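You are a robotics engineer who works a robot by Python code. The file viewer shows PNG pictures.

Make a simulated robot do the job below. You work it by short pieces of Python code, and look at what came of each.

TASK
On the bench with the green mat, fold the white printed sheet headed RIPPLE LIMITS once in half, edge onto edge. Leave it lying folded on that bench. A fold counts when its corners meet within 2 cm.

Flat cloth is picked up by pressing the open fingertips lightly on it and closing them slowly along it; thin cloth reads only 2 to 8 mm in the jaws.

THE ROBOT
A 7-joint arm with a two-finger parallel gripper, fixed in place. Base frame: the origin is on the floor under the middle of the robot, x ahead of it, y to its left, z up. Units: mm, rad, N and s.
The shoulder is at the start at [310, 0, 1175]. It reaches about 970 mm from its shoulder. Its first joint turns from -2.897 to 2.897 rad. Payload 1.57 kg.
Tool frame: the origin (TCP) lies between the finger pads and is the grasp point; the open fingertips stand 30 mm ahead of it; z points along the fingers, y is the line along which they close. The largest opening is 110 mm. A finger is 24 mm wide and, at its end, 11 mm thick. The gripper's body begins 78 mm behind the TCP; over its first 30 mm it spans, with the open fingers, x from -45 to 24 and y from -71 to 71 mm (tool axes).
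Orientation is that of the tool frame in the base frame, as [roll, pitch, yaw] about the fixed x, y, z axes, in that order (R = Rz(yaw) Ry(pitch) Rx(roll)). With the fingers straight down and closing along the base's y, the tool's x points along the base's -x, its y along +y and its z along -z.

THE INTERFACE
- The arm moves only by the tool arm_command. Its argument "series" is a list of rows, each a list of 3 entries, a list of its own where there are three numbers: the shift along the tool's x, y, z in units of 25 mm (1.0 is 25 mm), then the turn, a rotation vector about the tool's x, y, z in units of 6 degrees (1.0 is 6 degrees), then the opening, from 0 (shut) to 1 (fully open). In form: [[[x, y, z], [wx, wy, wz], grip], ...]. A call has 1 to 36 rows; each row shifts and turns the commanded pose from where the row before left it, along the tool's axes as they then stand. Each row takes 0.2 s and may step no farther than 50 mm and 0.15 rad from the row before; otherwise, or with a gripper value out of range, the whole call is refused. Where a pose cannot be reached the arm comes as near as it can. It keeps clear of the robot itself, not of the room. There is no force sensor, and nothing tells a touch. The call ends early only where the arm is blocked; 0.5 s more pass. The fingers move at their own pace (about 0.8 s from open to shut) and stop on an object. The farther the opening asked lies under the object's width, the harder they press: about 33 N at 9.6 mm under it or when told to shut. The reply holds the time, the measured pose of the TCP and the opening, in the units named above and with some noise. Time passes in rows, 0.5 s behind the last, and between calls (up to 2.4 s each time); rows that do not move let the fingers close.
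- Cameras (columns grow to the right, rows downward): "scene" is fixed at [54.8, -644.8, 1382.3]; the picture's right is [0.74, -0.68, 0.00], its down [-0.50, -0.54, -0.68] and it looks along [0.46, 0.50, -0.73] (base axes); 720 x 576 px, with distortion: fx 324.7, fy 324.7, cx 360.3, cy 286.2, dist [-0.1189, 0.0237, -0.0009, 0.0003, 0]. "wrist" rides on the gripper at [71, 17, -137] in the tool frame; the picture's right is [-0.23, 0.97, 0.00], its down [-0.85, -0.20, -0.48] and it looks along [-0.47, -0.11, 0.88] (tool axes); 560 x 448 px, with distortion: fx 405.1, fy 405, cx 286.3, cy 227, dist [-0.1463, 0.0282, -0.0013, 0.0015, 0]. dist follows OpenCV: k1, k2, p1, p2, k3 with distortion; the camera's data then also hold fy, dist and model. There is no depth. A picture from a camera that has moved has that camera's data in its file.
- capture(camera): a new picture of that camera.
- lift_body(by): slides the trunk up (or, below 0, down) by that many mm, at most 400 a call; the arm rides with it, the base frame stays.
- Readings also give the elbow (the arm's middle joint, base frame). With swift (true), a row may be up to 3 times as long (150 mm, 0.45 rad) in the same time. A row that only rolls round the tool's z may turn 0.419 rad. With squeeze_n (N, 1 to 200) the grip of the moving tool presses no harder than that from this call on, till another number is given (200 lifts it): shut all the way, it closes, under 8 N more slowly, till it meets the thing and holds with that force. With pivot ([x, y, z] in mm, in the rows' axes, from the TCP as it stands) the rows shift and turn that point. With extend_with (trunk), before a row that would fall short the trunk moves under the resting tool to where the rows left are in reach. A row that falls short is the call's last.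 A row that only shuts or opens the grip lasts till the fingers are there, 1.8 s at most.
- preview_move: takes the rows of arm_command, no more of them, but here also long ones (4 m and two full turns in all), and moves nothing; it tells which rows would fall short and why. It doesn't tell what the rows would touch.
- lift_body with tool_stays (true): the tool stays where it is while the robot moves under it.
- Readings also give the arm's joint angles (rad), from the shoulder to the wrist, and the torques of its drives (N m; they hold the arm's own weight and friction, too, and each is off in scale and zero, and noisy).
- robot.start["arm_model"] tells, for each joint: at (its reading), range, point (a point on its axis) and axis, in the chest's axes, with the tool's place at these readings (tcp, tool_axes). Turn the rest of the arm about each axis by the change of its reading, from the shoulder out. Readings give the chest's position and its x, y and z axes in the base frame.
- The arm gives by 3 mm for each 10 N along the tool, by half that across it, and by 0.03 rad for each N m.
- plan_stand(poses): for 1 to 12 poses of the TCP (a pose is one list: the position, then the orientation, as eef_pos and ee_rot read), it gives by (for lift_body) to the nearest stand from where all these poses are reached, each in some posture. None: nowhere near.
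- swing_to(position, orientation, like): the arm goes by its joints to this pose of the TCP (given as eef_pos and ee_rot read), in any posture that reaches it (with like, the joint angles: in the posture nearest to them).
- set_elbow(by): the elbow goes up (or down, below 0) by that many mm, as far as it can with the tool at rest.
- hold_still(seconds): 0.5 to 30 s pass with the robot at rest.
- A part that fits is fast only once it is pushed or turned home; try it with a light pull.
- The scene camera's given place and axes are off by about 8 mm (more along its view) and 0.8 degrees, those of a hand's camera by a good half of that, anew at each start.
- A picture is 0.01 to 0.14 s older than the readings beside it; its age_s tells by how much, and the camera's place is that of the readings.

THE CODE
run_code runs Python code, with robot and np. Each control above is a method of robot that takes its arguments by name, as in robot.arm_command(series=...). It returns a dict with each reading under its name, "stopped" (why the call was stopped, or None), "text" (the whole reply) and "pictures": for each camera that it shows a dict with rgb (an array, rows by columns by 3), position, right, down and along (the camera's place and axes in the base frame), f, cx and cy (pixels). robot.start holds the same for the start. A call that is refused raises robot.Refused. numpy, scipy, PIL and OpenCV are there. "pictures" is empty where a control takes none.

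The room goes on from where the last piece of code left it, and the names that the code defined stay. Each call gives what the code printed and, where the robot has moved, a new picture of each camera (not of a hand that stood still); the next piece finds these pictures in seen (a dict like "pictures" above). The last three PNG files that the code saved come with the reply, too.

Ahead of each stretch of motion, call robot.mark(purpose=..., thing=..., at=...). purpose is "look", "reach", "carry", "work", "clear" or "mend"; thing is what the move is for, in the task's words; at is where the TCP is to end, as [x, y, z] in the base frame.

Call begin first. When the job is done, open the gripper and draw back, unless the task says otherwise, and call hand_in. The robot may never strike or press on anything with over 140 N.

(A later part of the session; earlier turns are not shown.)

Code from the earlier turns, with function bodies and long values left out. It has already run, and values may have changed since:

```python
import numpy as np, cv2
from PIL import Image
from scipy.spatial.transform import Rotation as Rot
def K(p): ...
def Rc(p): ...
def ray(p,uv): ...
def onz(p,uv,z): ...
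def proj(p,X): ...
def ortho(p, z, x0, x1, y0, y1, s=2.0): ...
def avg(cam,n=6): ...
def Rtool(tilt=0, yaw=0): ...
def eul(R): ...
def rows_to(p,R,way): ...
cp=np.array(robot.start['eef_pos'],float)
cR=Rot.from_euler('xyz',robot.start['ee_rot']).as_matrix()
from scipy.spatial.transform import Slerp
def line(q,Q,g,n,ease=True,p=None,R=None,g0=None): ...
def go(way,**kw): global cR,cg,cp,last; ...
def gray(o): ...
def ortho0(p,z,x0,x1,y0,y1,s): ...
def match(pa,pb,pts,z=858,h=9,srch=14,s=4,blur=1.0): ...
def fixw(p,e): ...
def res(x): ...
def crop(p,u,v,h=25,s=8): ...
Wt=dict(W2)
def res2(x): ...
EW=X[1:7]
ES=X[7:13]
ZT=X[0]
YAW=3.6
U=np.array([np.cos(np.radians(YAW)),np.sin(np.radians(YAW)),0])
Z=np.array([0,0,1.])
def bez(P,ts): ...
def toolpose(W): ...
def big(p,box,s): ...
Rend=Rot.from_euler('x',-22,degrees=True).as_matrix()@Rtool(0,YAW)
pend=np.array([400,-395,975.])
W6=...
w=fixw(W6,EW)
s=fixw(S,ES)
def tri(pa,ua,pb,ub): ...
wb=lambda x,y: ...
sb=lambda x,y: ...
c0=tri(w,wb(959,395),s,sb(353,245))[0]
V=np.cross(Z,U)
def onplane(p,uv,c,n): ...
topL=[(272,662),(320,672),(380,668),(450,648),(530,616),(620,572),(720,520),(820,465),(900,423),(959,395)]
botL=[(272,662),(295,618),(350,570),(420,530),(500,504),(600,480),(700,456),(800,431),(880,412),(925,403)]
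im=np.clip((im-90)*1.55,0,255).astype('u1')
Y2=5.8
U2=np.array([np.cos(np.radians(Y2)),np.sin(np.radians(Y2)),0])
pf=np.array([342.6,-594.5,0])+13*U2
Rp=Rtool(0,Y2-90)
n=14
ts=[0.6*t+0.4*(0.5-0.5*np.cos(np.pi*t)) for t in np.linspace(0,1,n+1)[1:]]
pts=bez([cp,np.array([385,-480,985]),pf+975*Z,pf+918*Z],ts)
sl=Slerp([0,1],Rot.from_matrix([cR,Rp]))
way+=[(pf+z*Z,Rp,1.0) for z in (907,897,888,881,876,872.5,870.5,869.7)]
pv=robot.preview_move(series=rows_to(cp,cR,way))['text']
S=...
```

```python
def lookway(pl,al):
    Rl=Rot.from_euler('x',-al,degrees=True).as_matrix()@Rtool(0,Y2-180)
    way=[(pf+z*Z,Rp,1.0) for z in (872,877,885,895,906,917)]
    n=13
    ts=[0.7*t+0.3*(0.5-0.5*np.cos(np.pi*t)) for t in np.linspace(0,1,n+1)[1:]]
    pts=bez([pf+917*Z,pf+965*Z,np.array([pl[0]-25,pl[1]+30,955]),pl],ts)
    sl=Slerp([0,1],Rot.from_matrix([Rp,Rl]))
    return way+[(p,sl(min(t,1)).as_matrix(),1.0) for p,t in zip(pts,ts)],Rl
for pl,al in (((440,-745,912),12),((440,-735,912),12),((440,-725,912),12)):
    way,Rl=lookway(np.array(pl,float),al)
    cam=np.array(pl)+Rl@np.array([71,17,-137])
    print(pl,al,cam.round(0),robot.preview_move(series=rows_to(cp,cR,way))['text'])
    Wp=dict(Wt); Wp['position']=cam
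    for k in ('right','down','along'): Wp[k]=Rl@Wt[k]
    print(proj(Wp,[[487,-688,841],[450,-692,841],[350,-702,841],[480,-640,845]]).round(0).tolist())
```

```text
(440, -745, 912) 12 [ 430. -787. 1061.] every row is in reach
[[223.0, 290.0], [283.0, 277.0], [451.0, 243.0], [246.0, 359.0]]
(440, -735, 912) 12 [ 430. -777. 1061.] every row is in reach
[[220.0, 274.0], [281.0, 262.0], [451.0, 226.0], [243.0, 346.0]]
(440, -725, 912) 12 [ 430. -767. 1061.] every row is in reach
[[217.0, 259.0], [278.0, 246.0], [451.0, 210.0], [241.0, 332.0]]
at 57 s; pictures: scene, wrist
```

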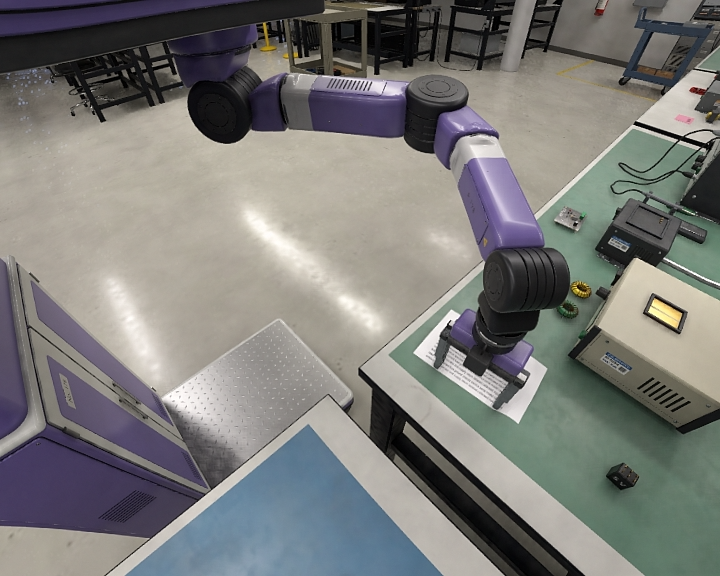

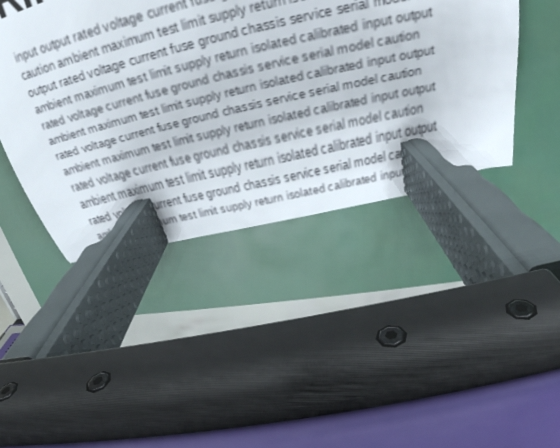

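```python
way,Rl=lookway(np.array((440,-745,912.)),12)
robot.mark(purpose='look',thing='far corners of the folded RIPPLE LIMITS sheet',at=[440,-745,912])
r=go(way)
S=avg('scene',5); W7=avg('wrist',6)
big(S,(390,270,590,450),6).save('a.png'); big(W7,(180,190,440,350),5).save('b.png')
```

```text
stopped None cmd [ 440. -745.  912.] meas [439.5, -746.1, 910.0] rot err [-0.08 -0.17 -0.  ] open 109.9
 q [1.082, 1.536, 1.616, 0.649, -1.546, -1.309, 2.875] tau [0.08, 28.41, -4.61, -0.32, 0.1, 0.37, -0.08] elbow [453.6, -356.1, 1169.4] chest [310.8, -1.1, 1182.4]
at 62 s; pictures: scene, wrist, a.png, b.png
```

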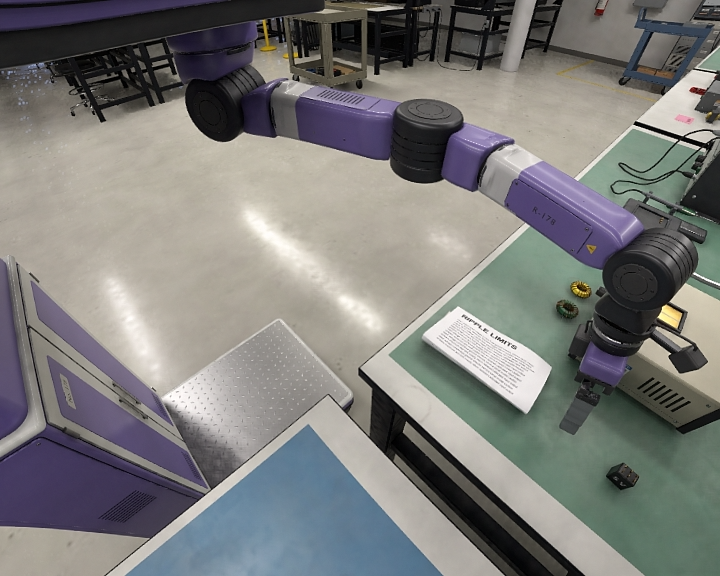

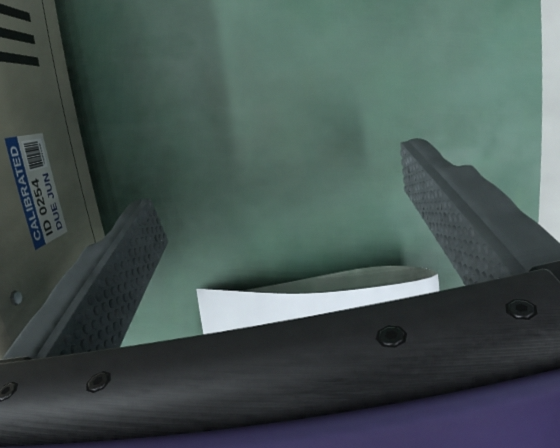

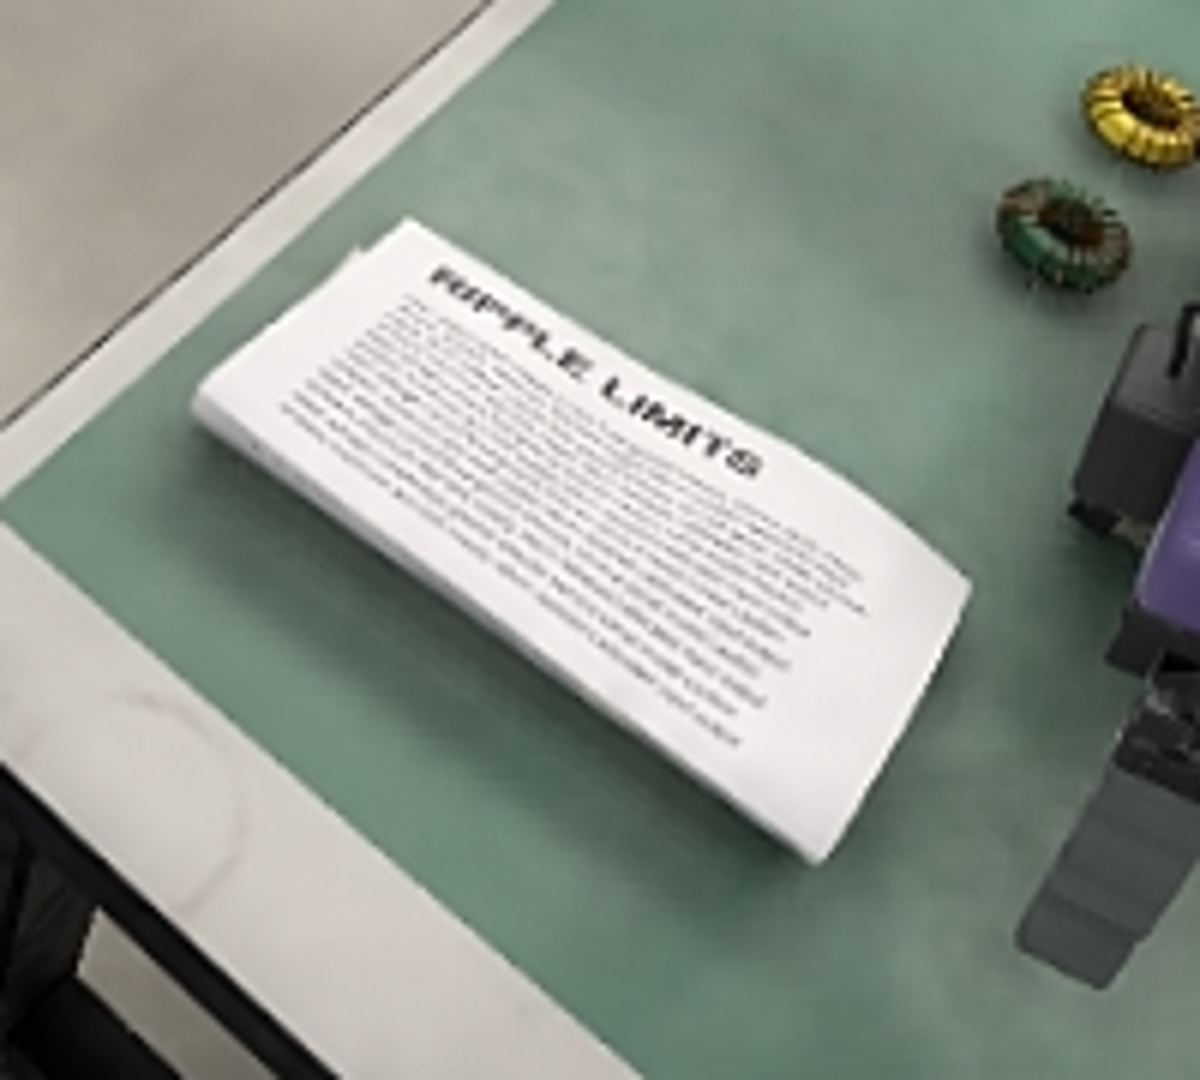

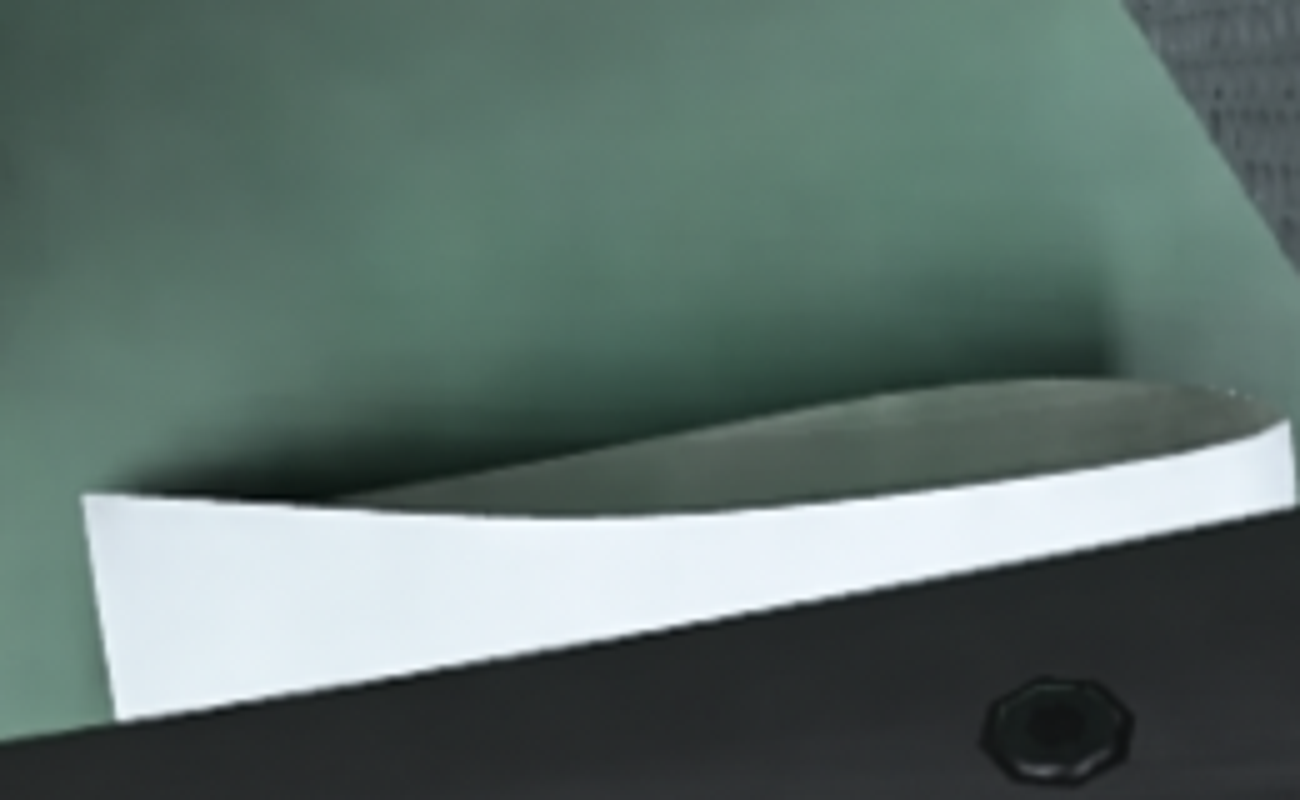

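```python
w=fixw(W7,EW); s=fixw(S,ES)
wb=lambda x,y:(180+(x+.5)/5-.5,190+(y+.5)/5-.5)
print('far top corner',tri(w,wb(81,493),s,sb(972,586)))
print('far apex',tri(w,wb(1289,420),s,sb(817,866)))
print('near top',onz(s,[sb(410,217)],841).round(1),'near bottom',onz(s,[sb(357,247)],841).round(1))
c1=tri(w,wb(81,493),s,sb(972,586))[0]
V2=np.cross(Z,U2)
topL=[(1289,420),(1230,443),(1100,467),(950,490),(800,508),(600,518),(400,510),(250,501),(81,493)]
botL=[(1289,420),(1235,395),(1150,381),(1050,378),(950,386),(800,410),(600,452),(450,478),(330,498)]
for L in (topL,botL):
    P=onplane(w,[wb(*a) for a in L],c1,V2); print(np.c_[(P-c1)@U2,P[:,2]-ZT].round(1).tolist(),'len',np.linalg.norm(np.diff(P,axis=0),axis=1).sum().round(1))
print(onz(w,[wb(*a) for a in botL],841).round(1))
im=W7['rgb'][250:320,185:325].astype(float); im=np.clip((im/110)**0.7*255,0,255).astype('u1')
Image.fromarray(im).resize((1400,700),Image.BICUBIC).save('a.png')
Image.fromarray(ortho(s,ZT+1,280,620,-730,-440,3.2)).save('b.png')
Image.fromarray(ortho(w,ZT+1,320,560,-760,-640,5)).save('c.png')
```

```text
far top corner (array([ 496.1, -694.3,  841.3]), np.float64(0.3))
far apex (array([ 363.6, -700.1,  867.6]), np.float64(0.8))
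near top [[ 488.4 -478.9  841. ]] near bottom [[ 463.7 -473.8  841. ]]
[[-127.7, 43.2], [-121.5, 45.3], [-109.4, 44.5], [-95.5, 42.9], [-81.5, 40.3], [-62.1, 33.9], [-40.8, 22.8], [-22.8, 12.8], [-0.0, 1.0]] len 137.6
[[-127.7, 43.2], [-124.9, 35.7], [-118.4, 28.5], [-109.5, 22.8], [-99.6, 19.6], [-83.9, 17.9], [-62.3, 18.2], [-45.9, 17.2], [-32.4, 16.2]] len 106.1
[[ 354.8 -687.   841. ]
 [ 361.2 -690.9  841. ]
 [ 371.1 -694.   841. ]
 [ 382.7 -695.8  841. ]
 [ 394.2 -696.2  841. ]
 [ 411.5 -695.3  841. ]
 [ 434.8 -692.8  841. ]
 [ 452.5 -691.5  841. ]
 [ 466.8 -690.5  841. ]]
at 62 s; pictures: a.png, b.png, c.png
```

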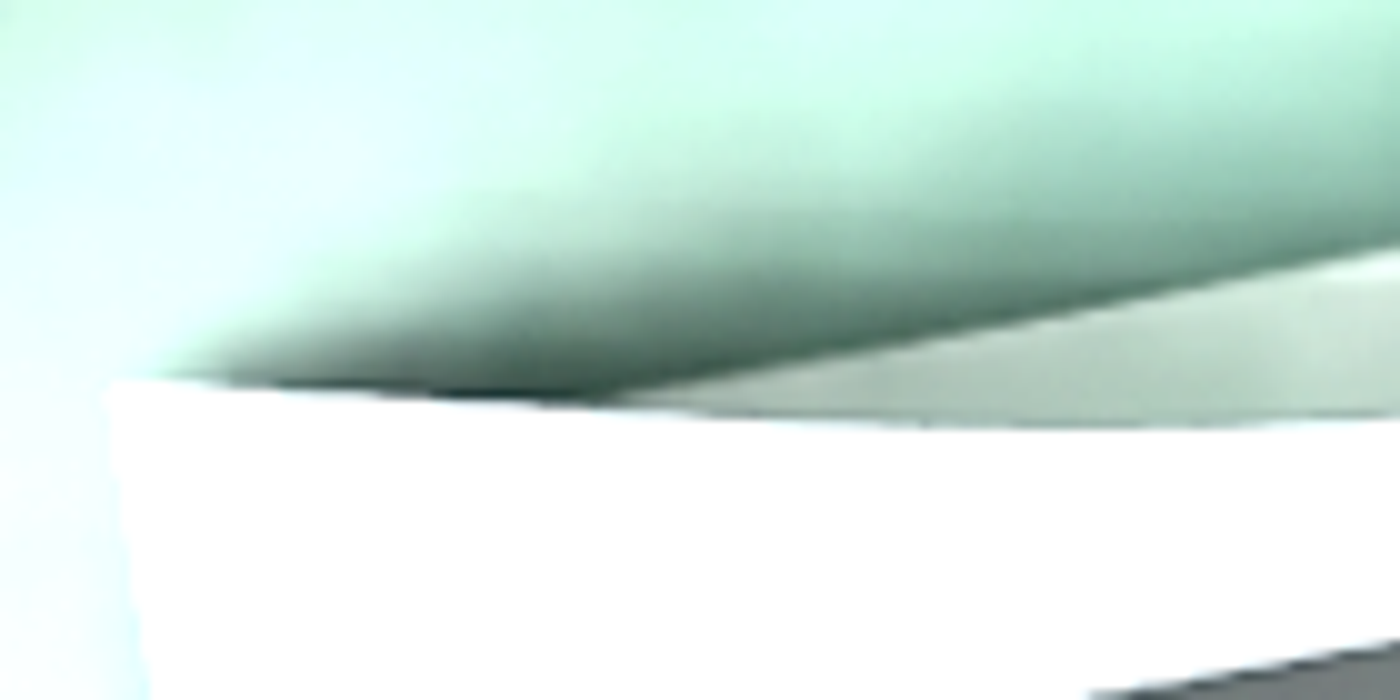

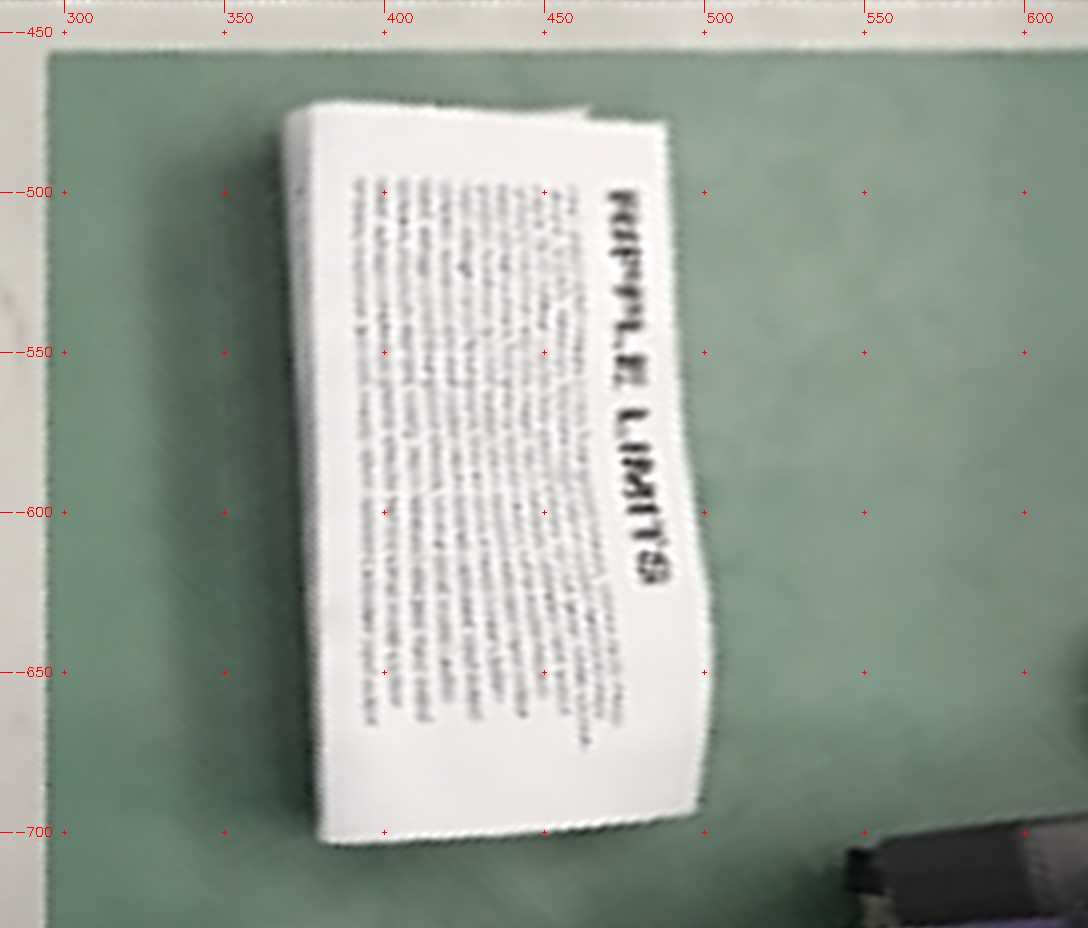

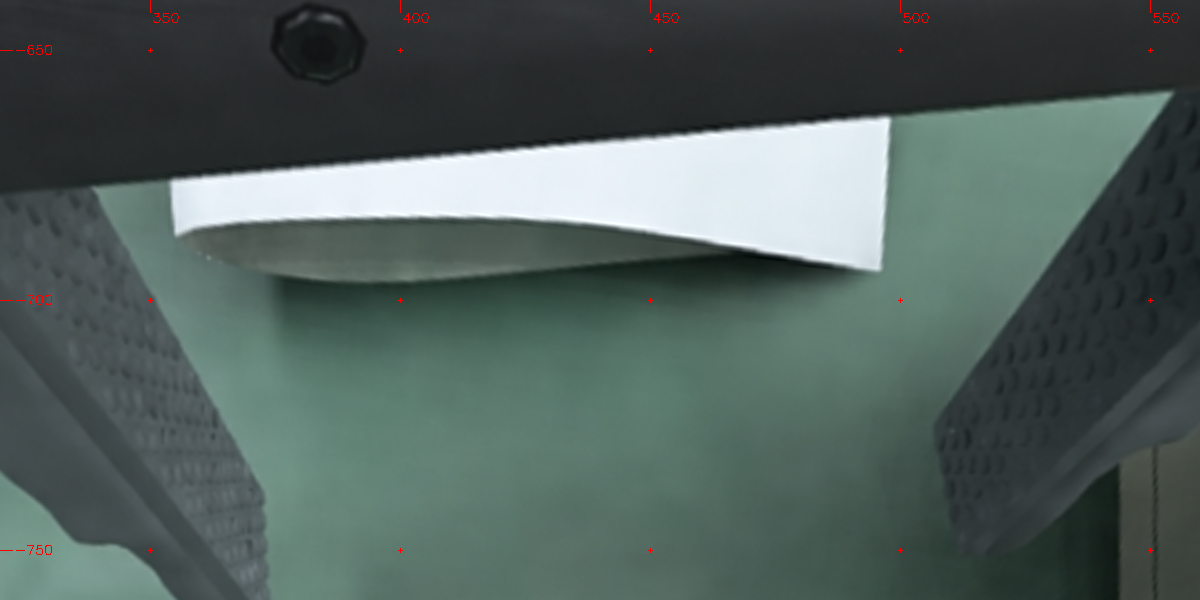

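```python
r=robot.hold_still(seconds=3)
S2_=avg('scene',5)
d=np.abs(S2_['rgb'].astype(float)-S['rgb'].astype(float))[270:450,390:590].mean(2)
print(d.max(),(d>25).sum())
Image.fromarray(np.hstack([np.array(big(S,(410,290,570,430),4)),np.array(big(S2_,(410,290,570,430),4))])).save('a.png')
```

```text
53.0 21
at 65 s; pictures: scene, wrist, a.png
```

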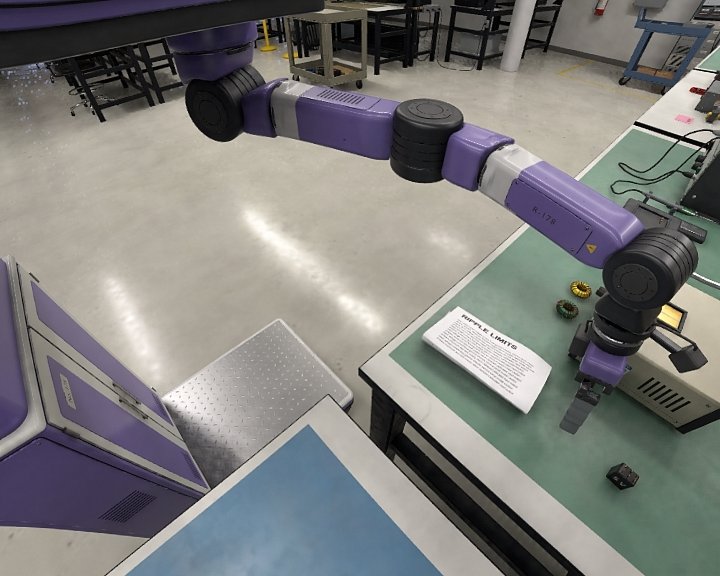

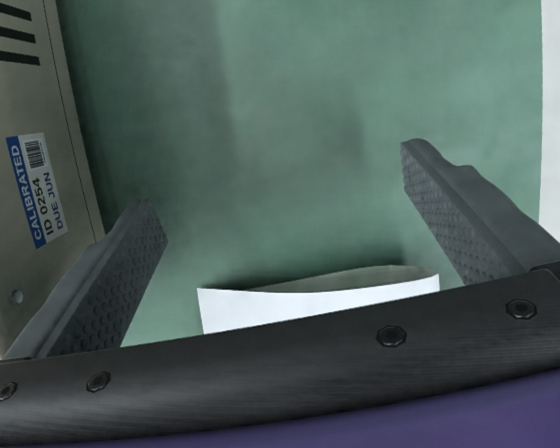

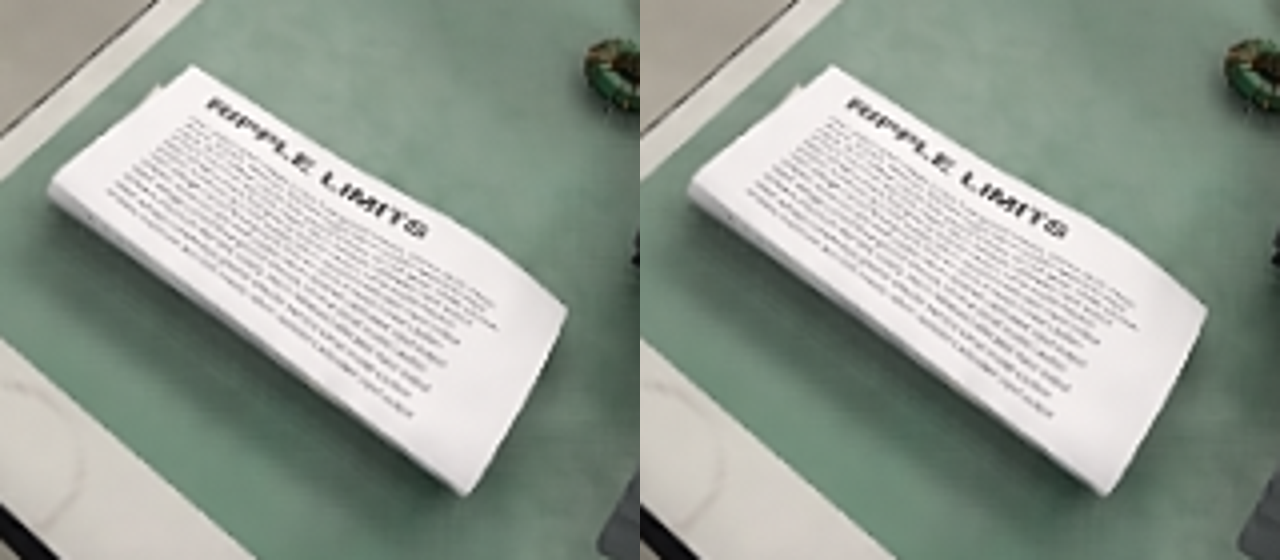

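```python
pm_=np.array([398,-590.,0]); Rm1=Rtool(0,2.0-90)
n=14
ts=[0.7*t+0.3*(0.5-0.5*np.cos(np.pi*t)) for t in np.linspace(0,1,n+1)[1:]]
pts=bez([cp,np.array([430,-735,965]),pm_+975*Z,pm_+922*Z],ts)
sl=Slerp([0,1],Rot.from_matrix([cR,Rm1]))
way=[(p,sl(min(t,1)).as_matrix(),1.0) for p,t in zip(pts,ts)]
pv=robot.preview_move(series=rows_to(cp,cR,way))['text']; print(pv)
if pv.startswith('every row'):
    robot.mark(purpose='mend',thing='top half of the RIPPLE LIMITS sheet',at=(pm_+888*Z).tolist())
    r=go(way)
    S=avg('scene',4); W8=avg('wrist',4)
    big(S,(390,270,590,450),6).save('a.png')
    Image.fromarray(ortho(fixw(W8,EW),ZT+30,320,540,-730,-440,3.5)).save('b.png')
    Image.fromarray(ortho(fixw(S2_,ES),ZT+30,320,540,-730,-440,3.5)).save('c.png')
```

```text
every row is in reach
stopped None cmd [ 398. -590.  922.] meas [399.3, -588.8, 922.4] rot err [ 0.26 -0.05 -0.05] open 109.9
 q [0.763, 1.634, 1.648, 1.419, -1.644, -1.508, 0.929] tau [0.52, 22.61, -8.09, -1.1, -0.08, 0.07, -0.02] elbow [559.9, -290.0, 1187.7] chest [310.8, -1.2, 1164.3]
at 68 s; pictures: scene, wrist, a.png, b.png, c.png
```

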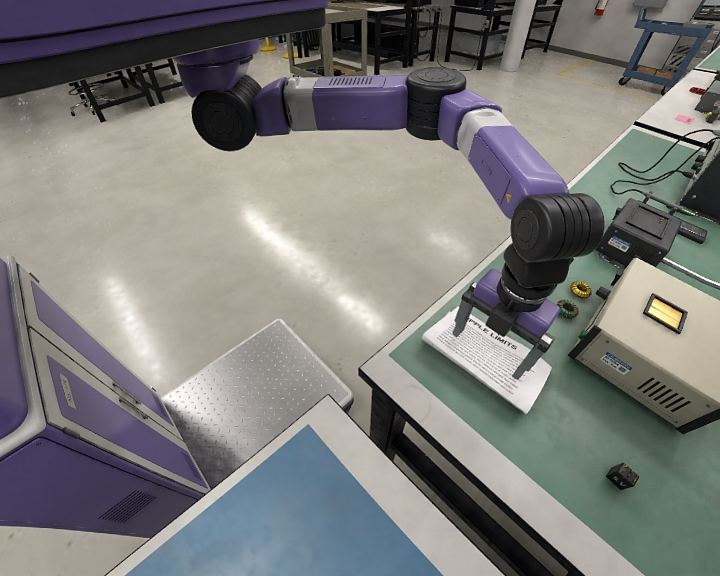

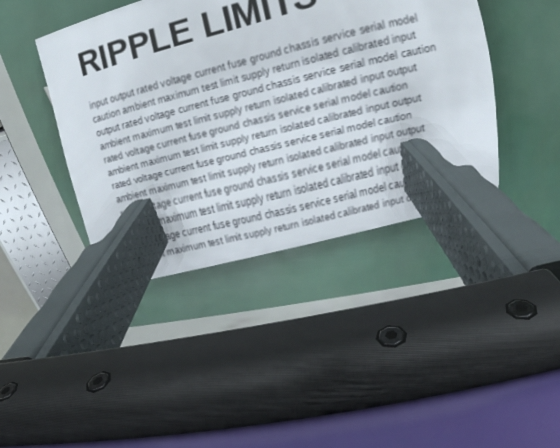

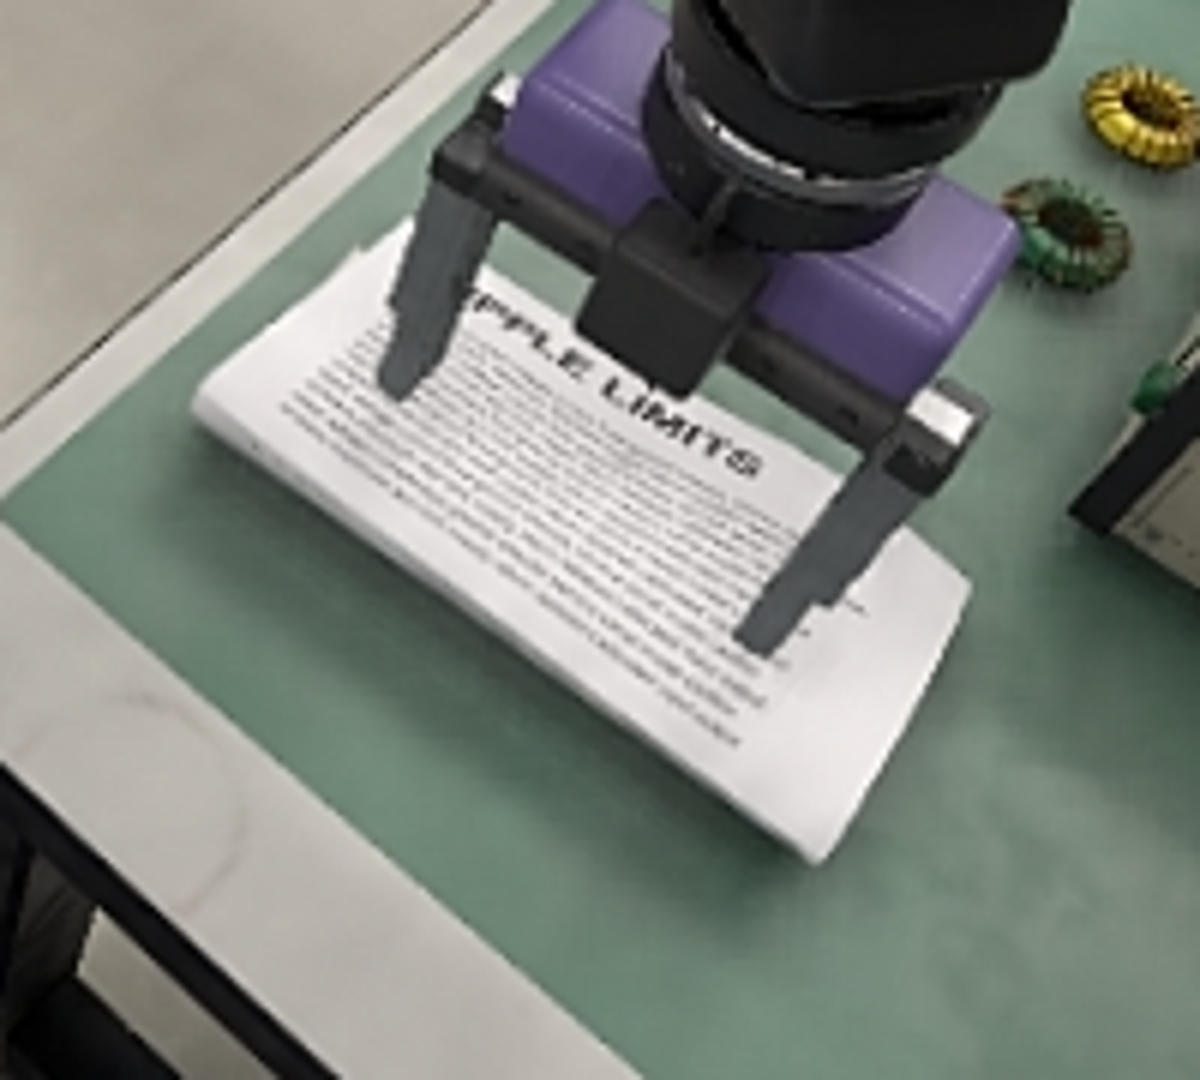

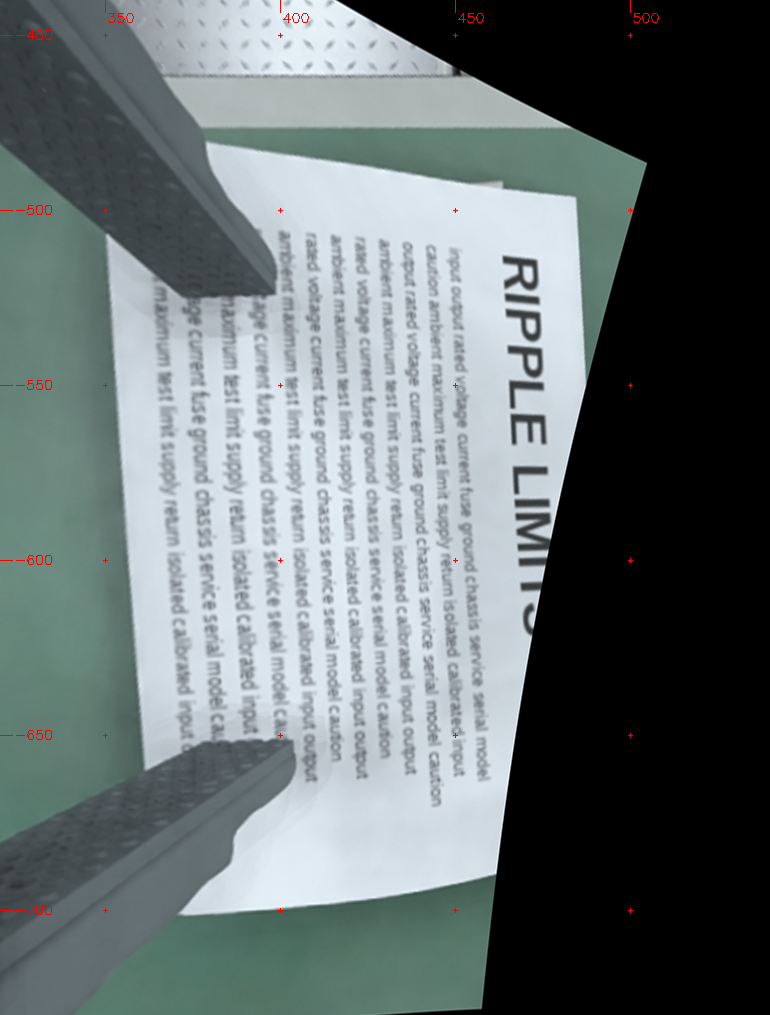

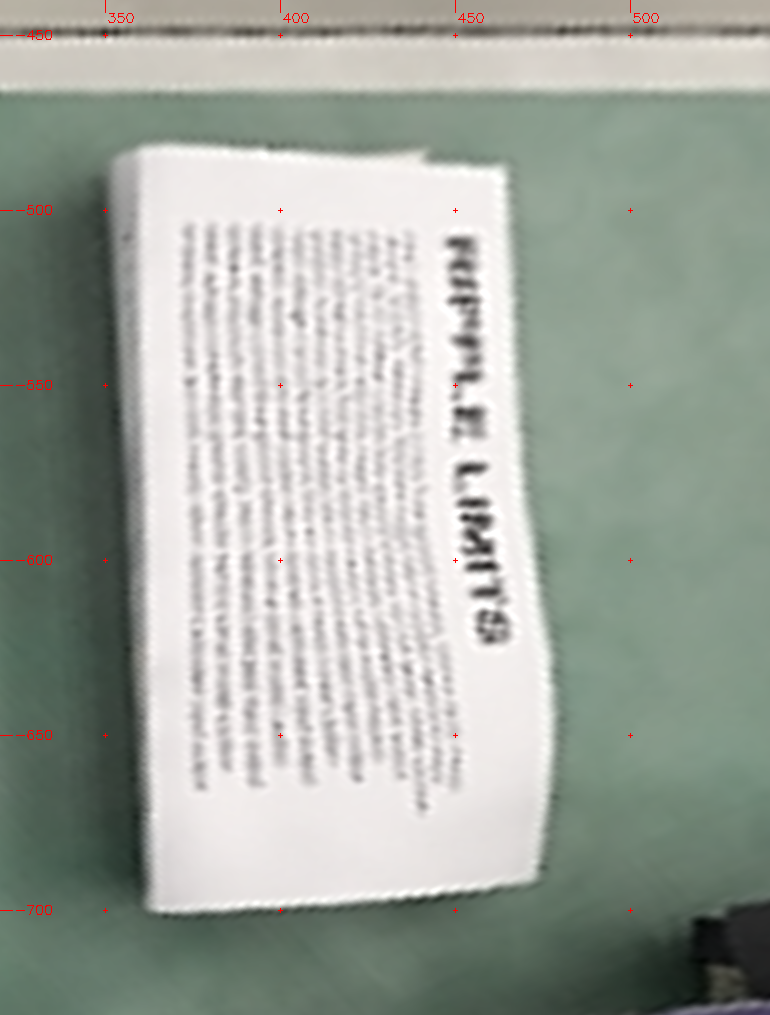

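```python
way=[(pm_+z*Z,Rm1,1.0) for z in (913,905,899,895)]
for t,z in ((.12,892.5),(.3,890.5),(.5,889),(.7,888.2),(.88,888),(1.0,888)):
    way.append((pm_+t*np.array([-16,0.8,0])+z*Z,Rtool(0,2.0+3.8*t-90),1.0))
robot.mark(purpose='mend',thing='top half of the RIPPLE LIMITS sheet',at=way[-1][0].tolist())
r=go(way)
S=avg('scene',4); W9=avg('wrist',4)
big(S,(390,270,590,450),6).save('a.png')
Image.fromarray(ortho(fixw(W9,EW),ZT+1,320,540,-730,-440,3.5)).save('b.png')
Image.fromarray(ortho(fixw(S,ES),ZT+1,320,540,-730,-440,3.5)).save('c.png')
```

```text
stopped None cmd [ 382.  -589.2  888. ] meas [382.2, -589.4, 887.4] rot err [ 0.16 -0.16 -0.3 ] open 109.9
 q [0.789, 1.585, 1.684, 1.426, -1.6, -1.466, 0.831] tau [0.52, 22.48, -8.01, -0.92, 0.02, 0.1, -0.08] elbow [549.5, -298.3, 1167.0] chest [309.3, -0.3, 1167.0]
at 70 s; pictures: scene, wrist, a.png, b.png, c.png
```

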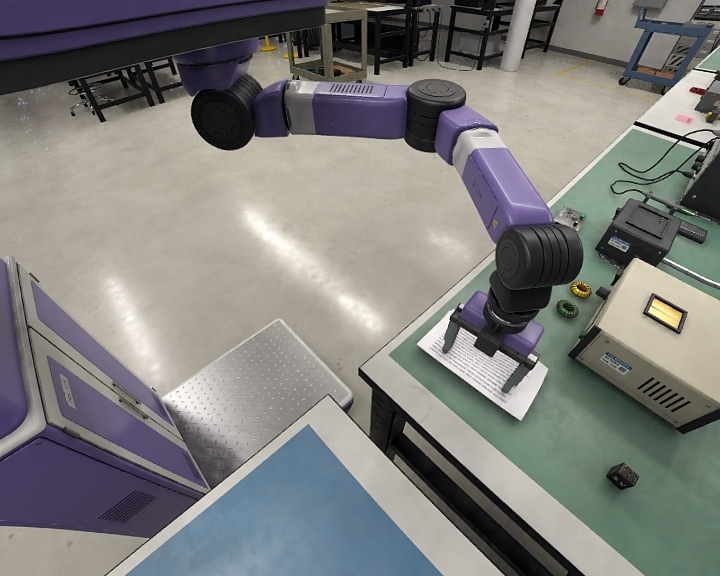

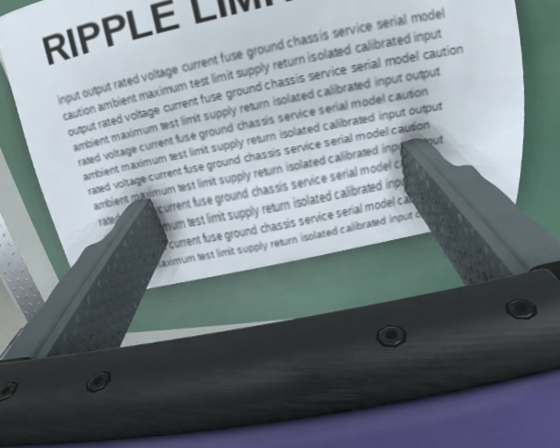

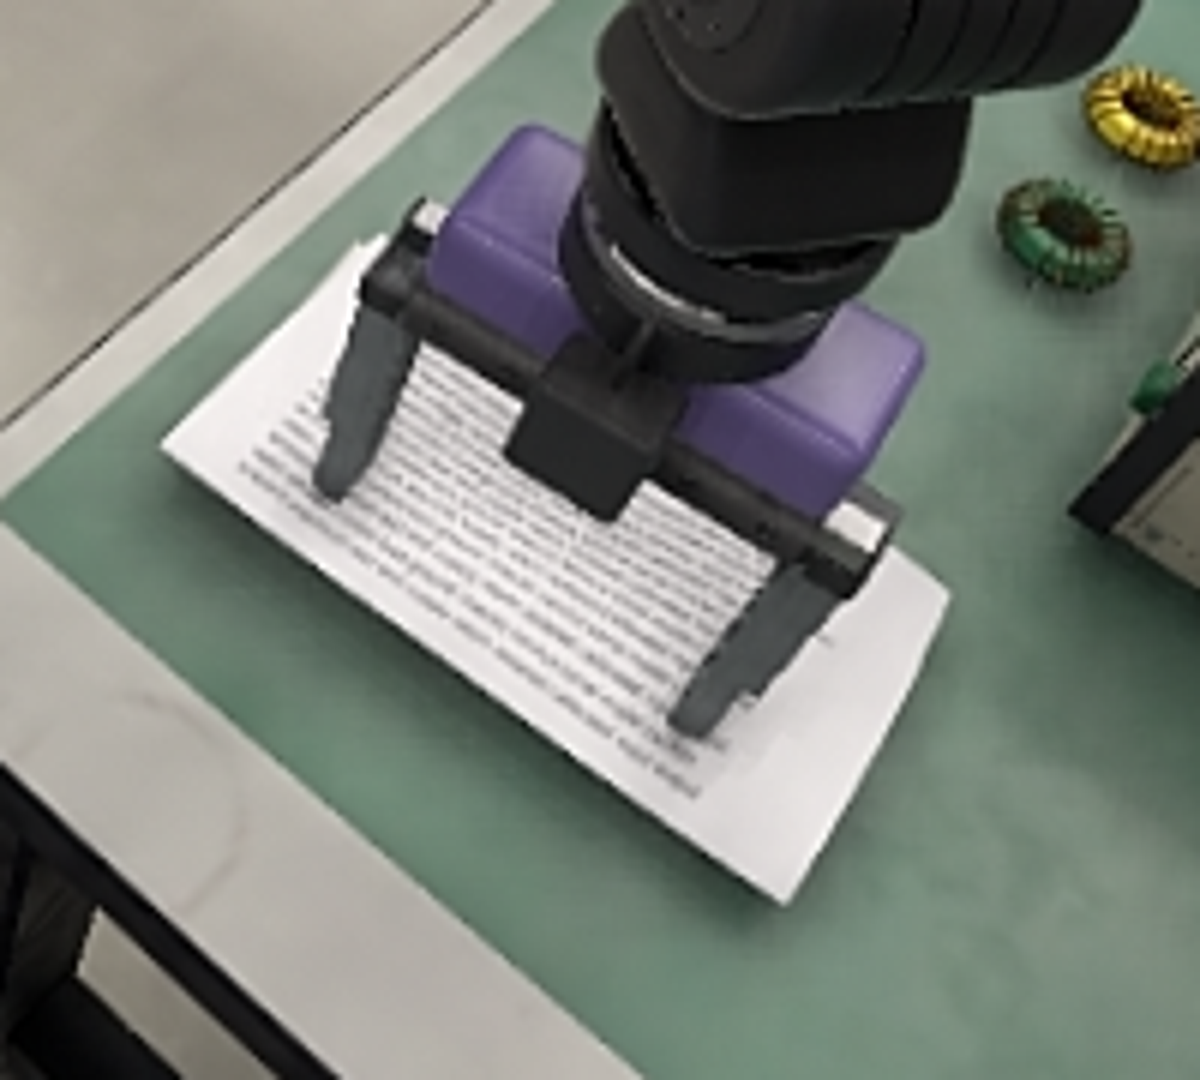

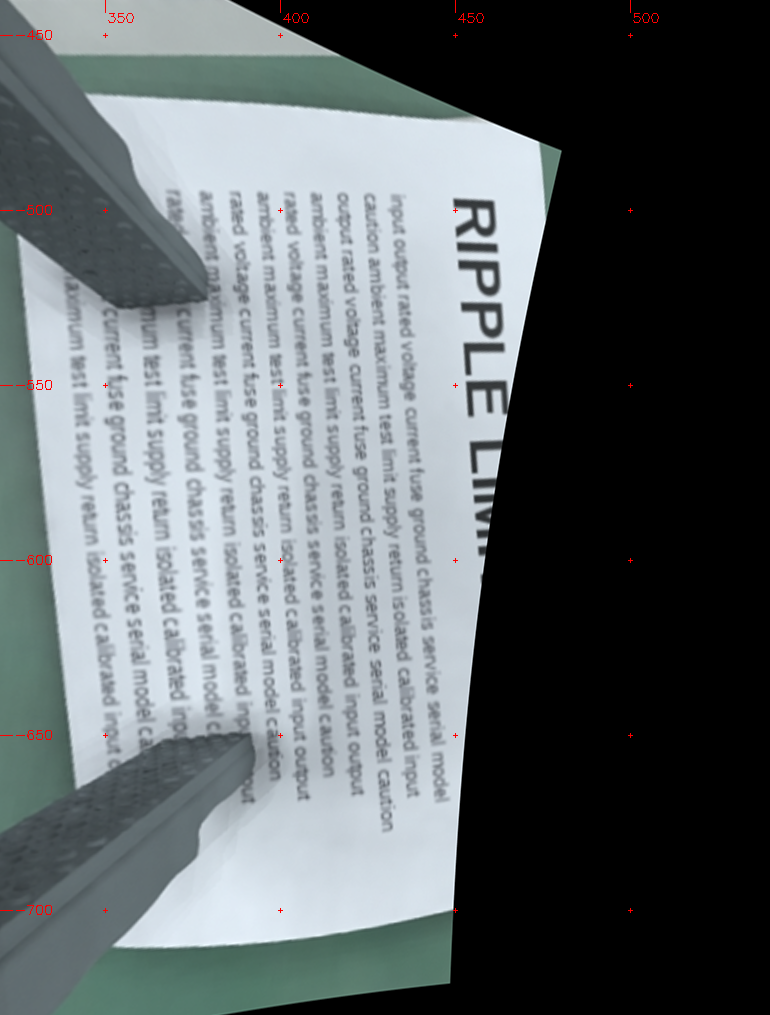

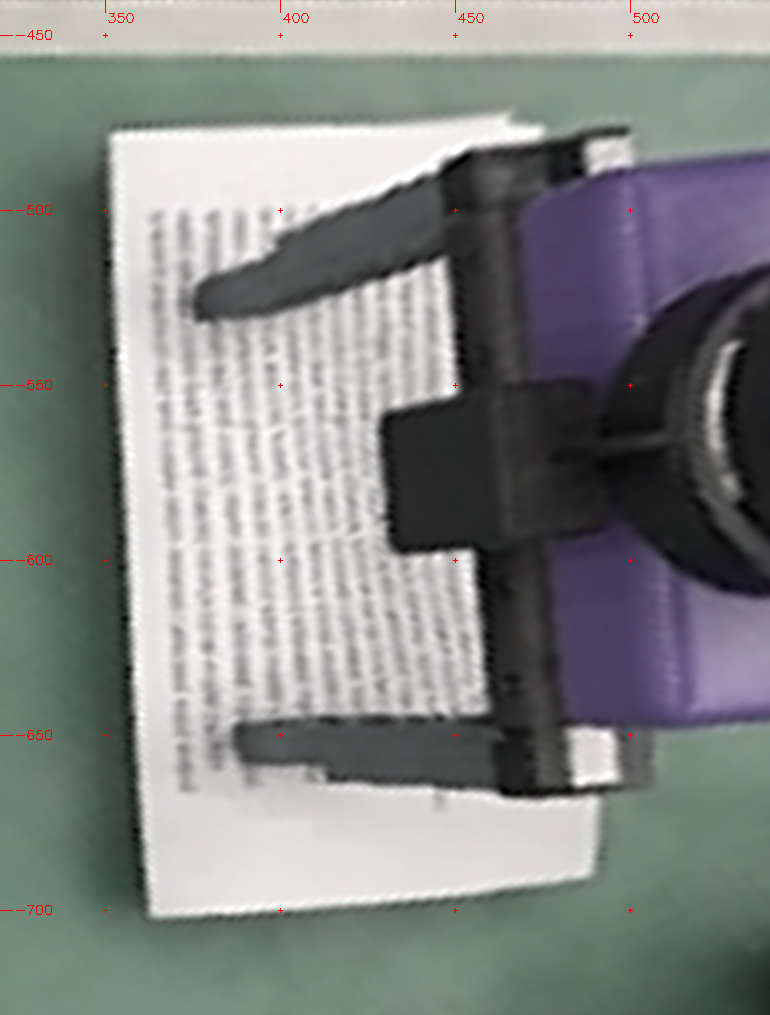

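```python
p0=cp.copy(); Rf=Rtool(0,7.0-90); p1=p0+np.array([-2.5,0.5,0])
way=[((p0+p1)/2,Rtool(0,6.4-90),1.0),(p1,Rf,1.0)]
for z in (890,893,897,902,908,916,927,942,960,978,992,1000):
    way.append((np.array([p1[0],p1[1],z]),Rf,1.0))
robot.mark(purpose='clear',thing='folded RIPPLE LIMITS sheet',at=way[-1][0].tolist())
r=go(way)
S=avg('scene',5); W10=avg('wrist',5)
big(S,(390,270,590,450),6).save('a.png')
Image.fromarray(ortho(fixw(W10,EW),ZT+1,320,540,-730,-440,3.5)).save('b.png')
Image.fromarray(ortho(fixw(S,ES),ZT+1,320,540,-730,-440,3.5)).save('c.png')
```

```text
stopped None cmd [ 379.5 -588.7 1000. ] meas [379.8, -589.0, 1000.7] rot err [ 0.34 -0.13 -0.12] open 109.9
 q [0.792, 1.719, 1.562, 1.41, -1.716, -1.609, 0.817] tau [0.07, 23.23, -8.08, -0.97, -0.13, 0.05, -0.1] elbow [548.4, -294.4, 1226.4] chest [310.6, -1.6, 1168.3]
at 74 s; pictures: scene, wrist, a.png, b.png, c.png
```

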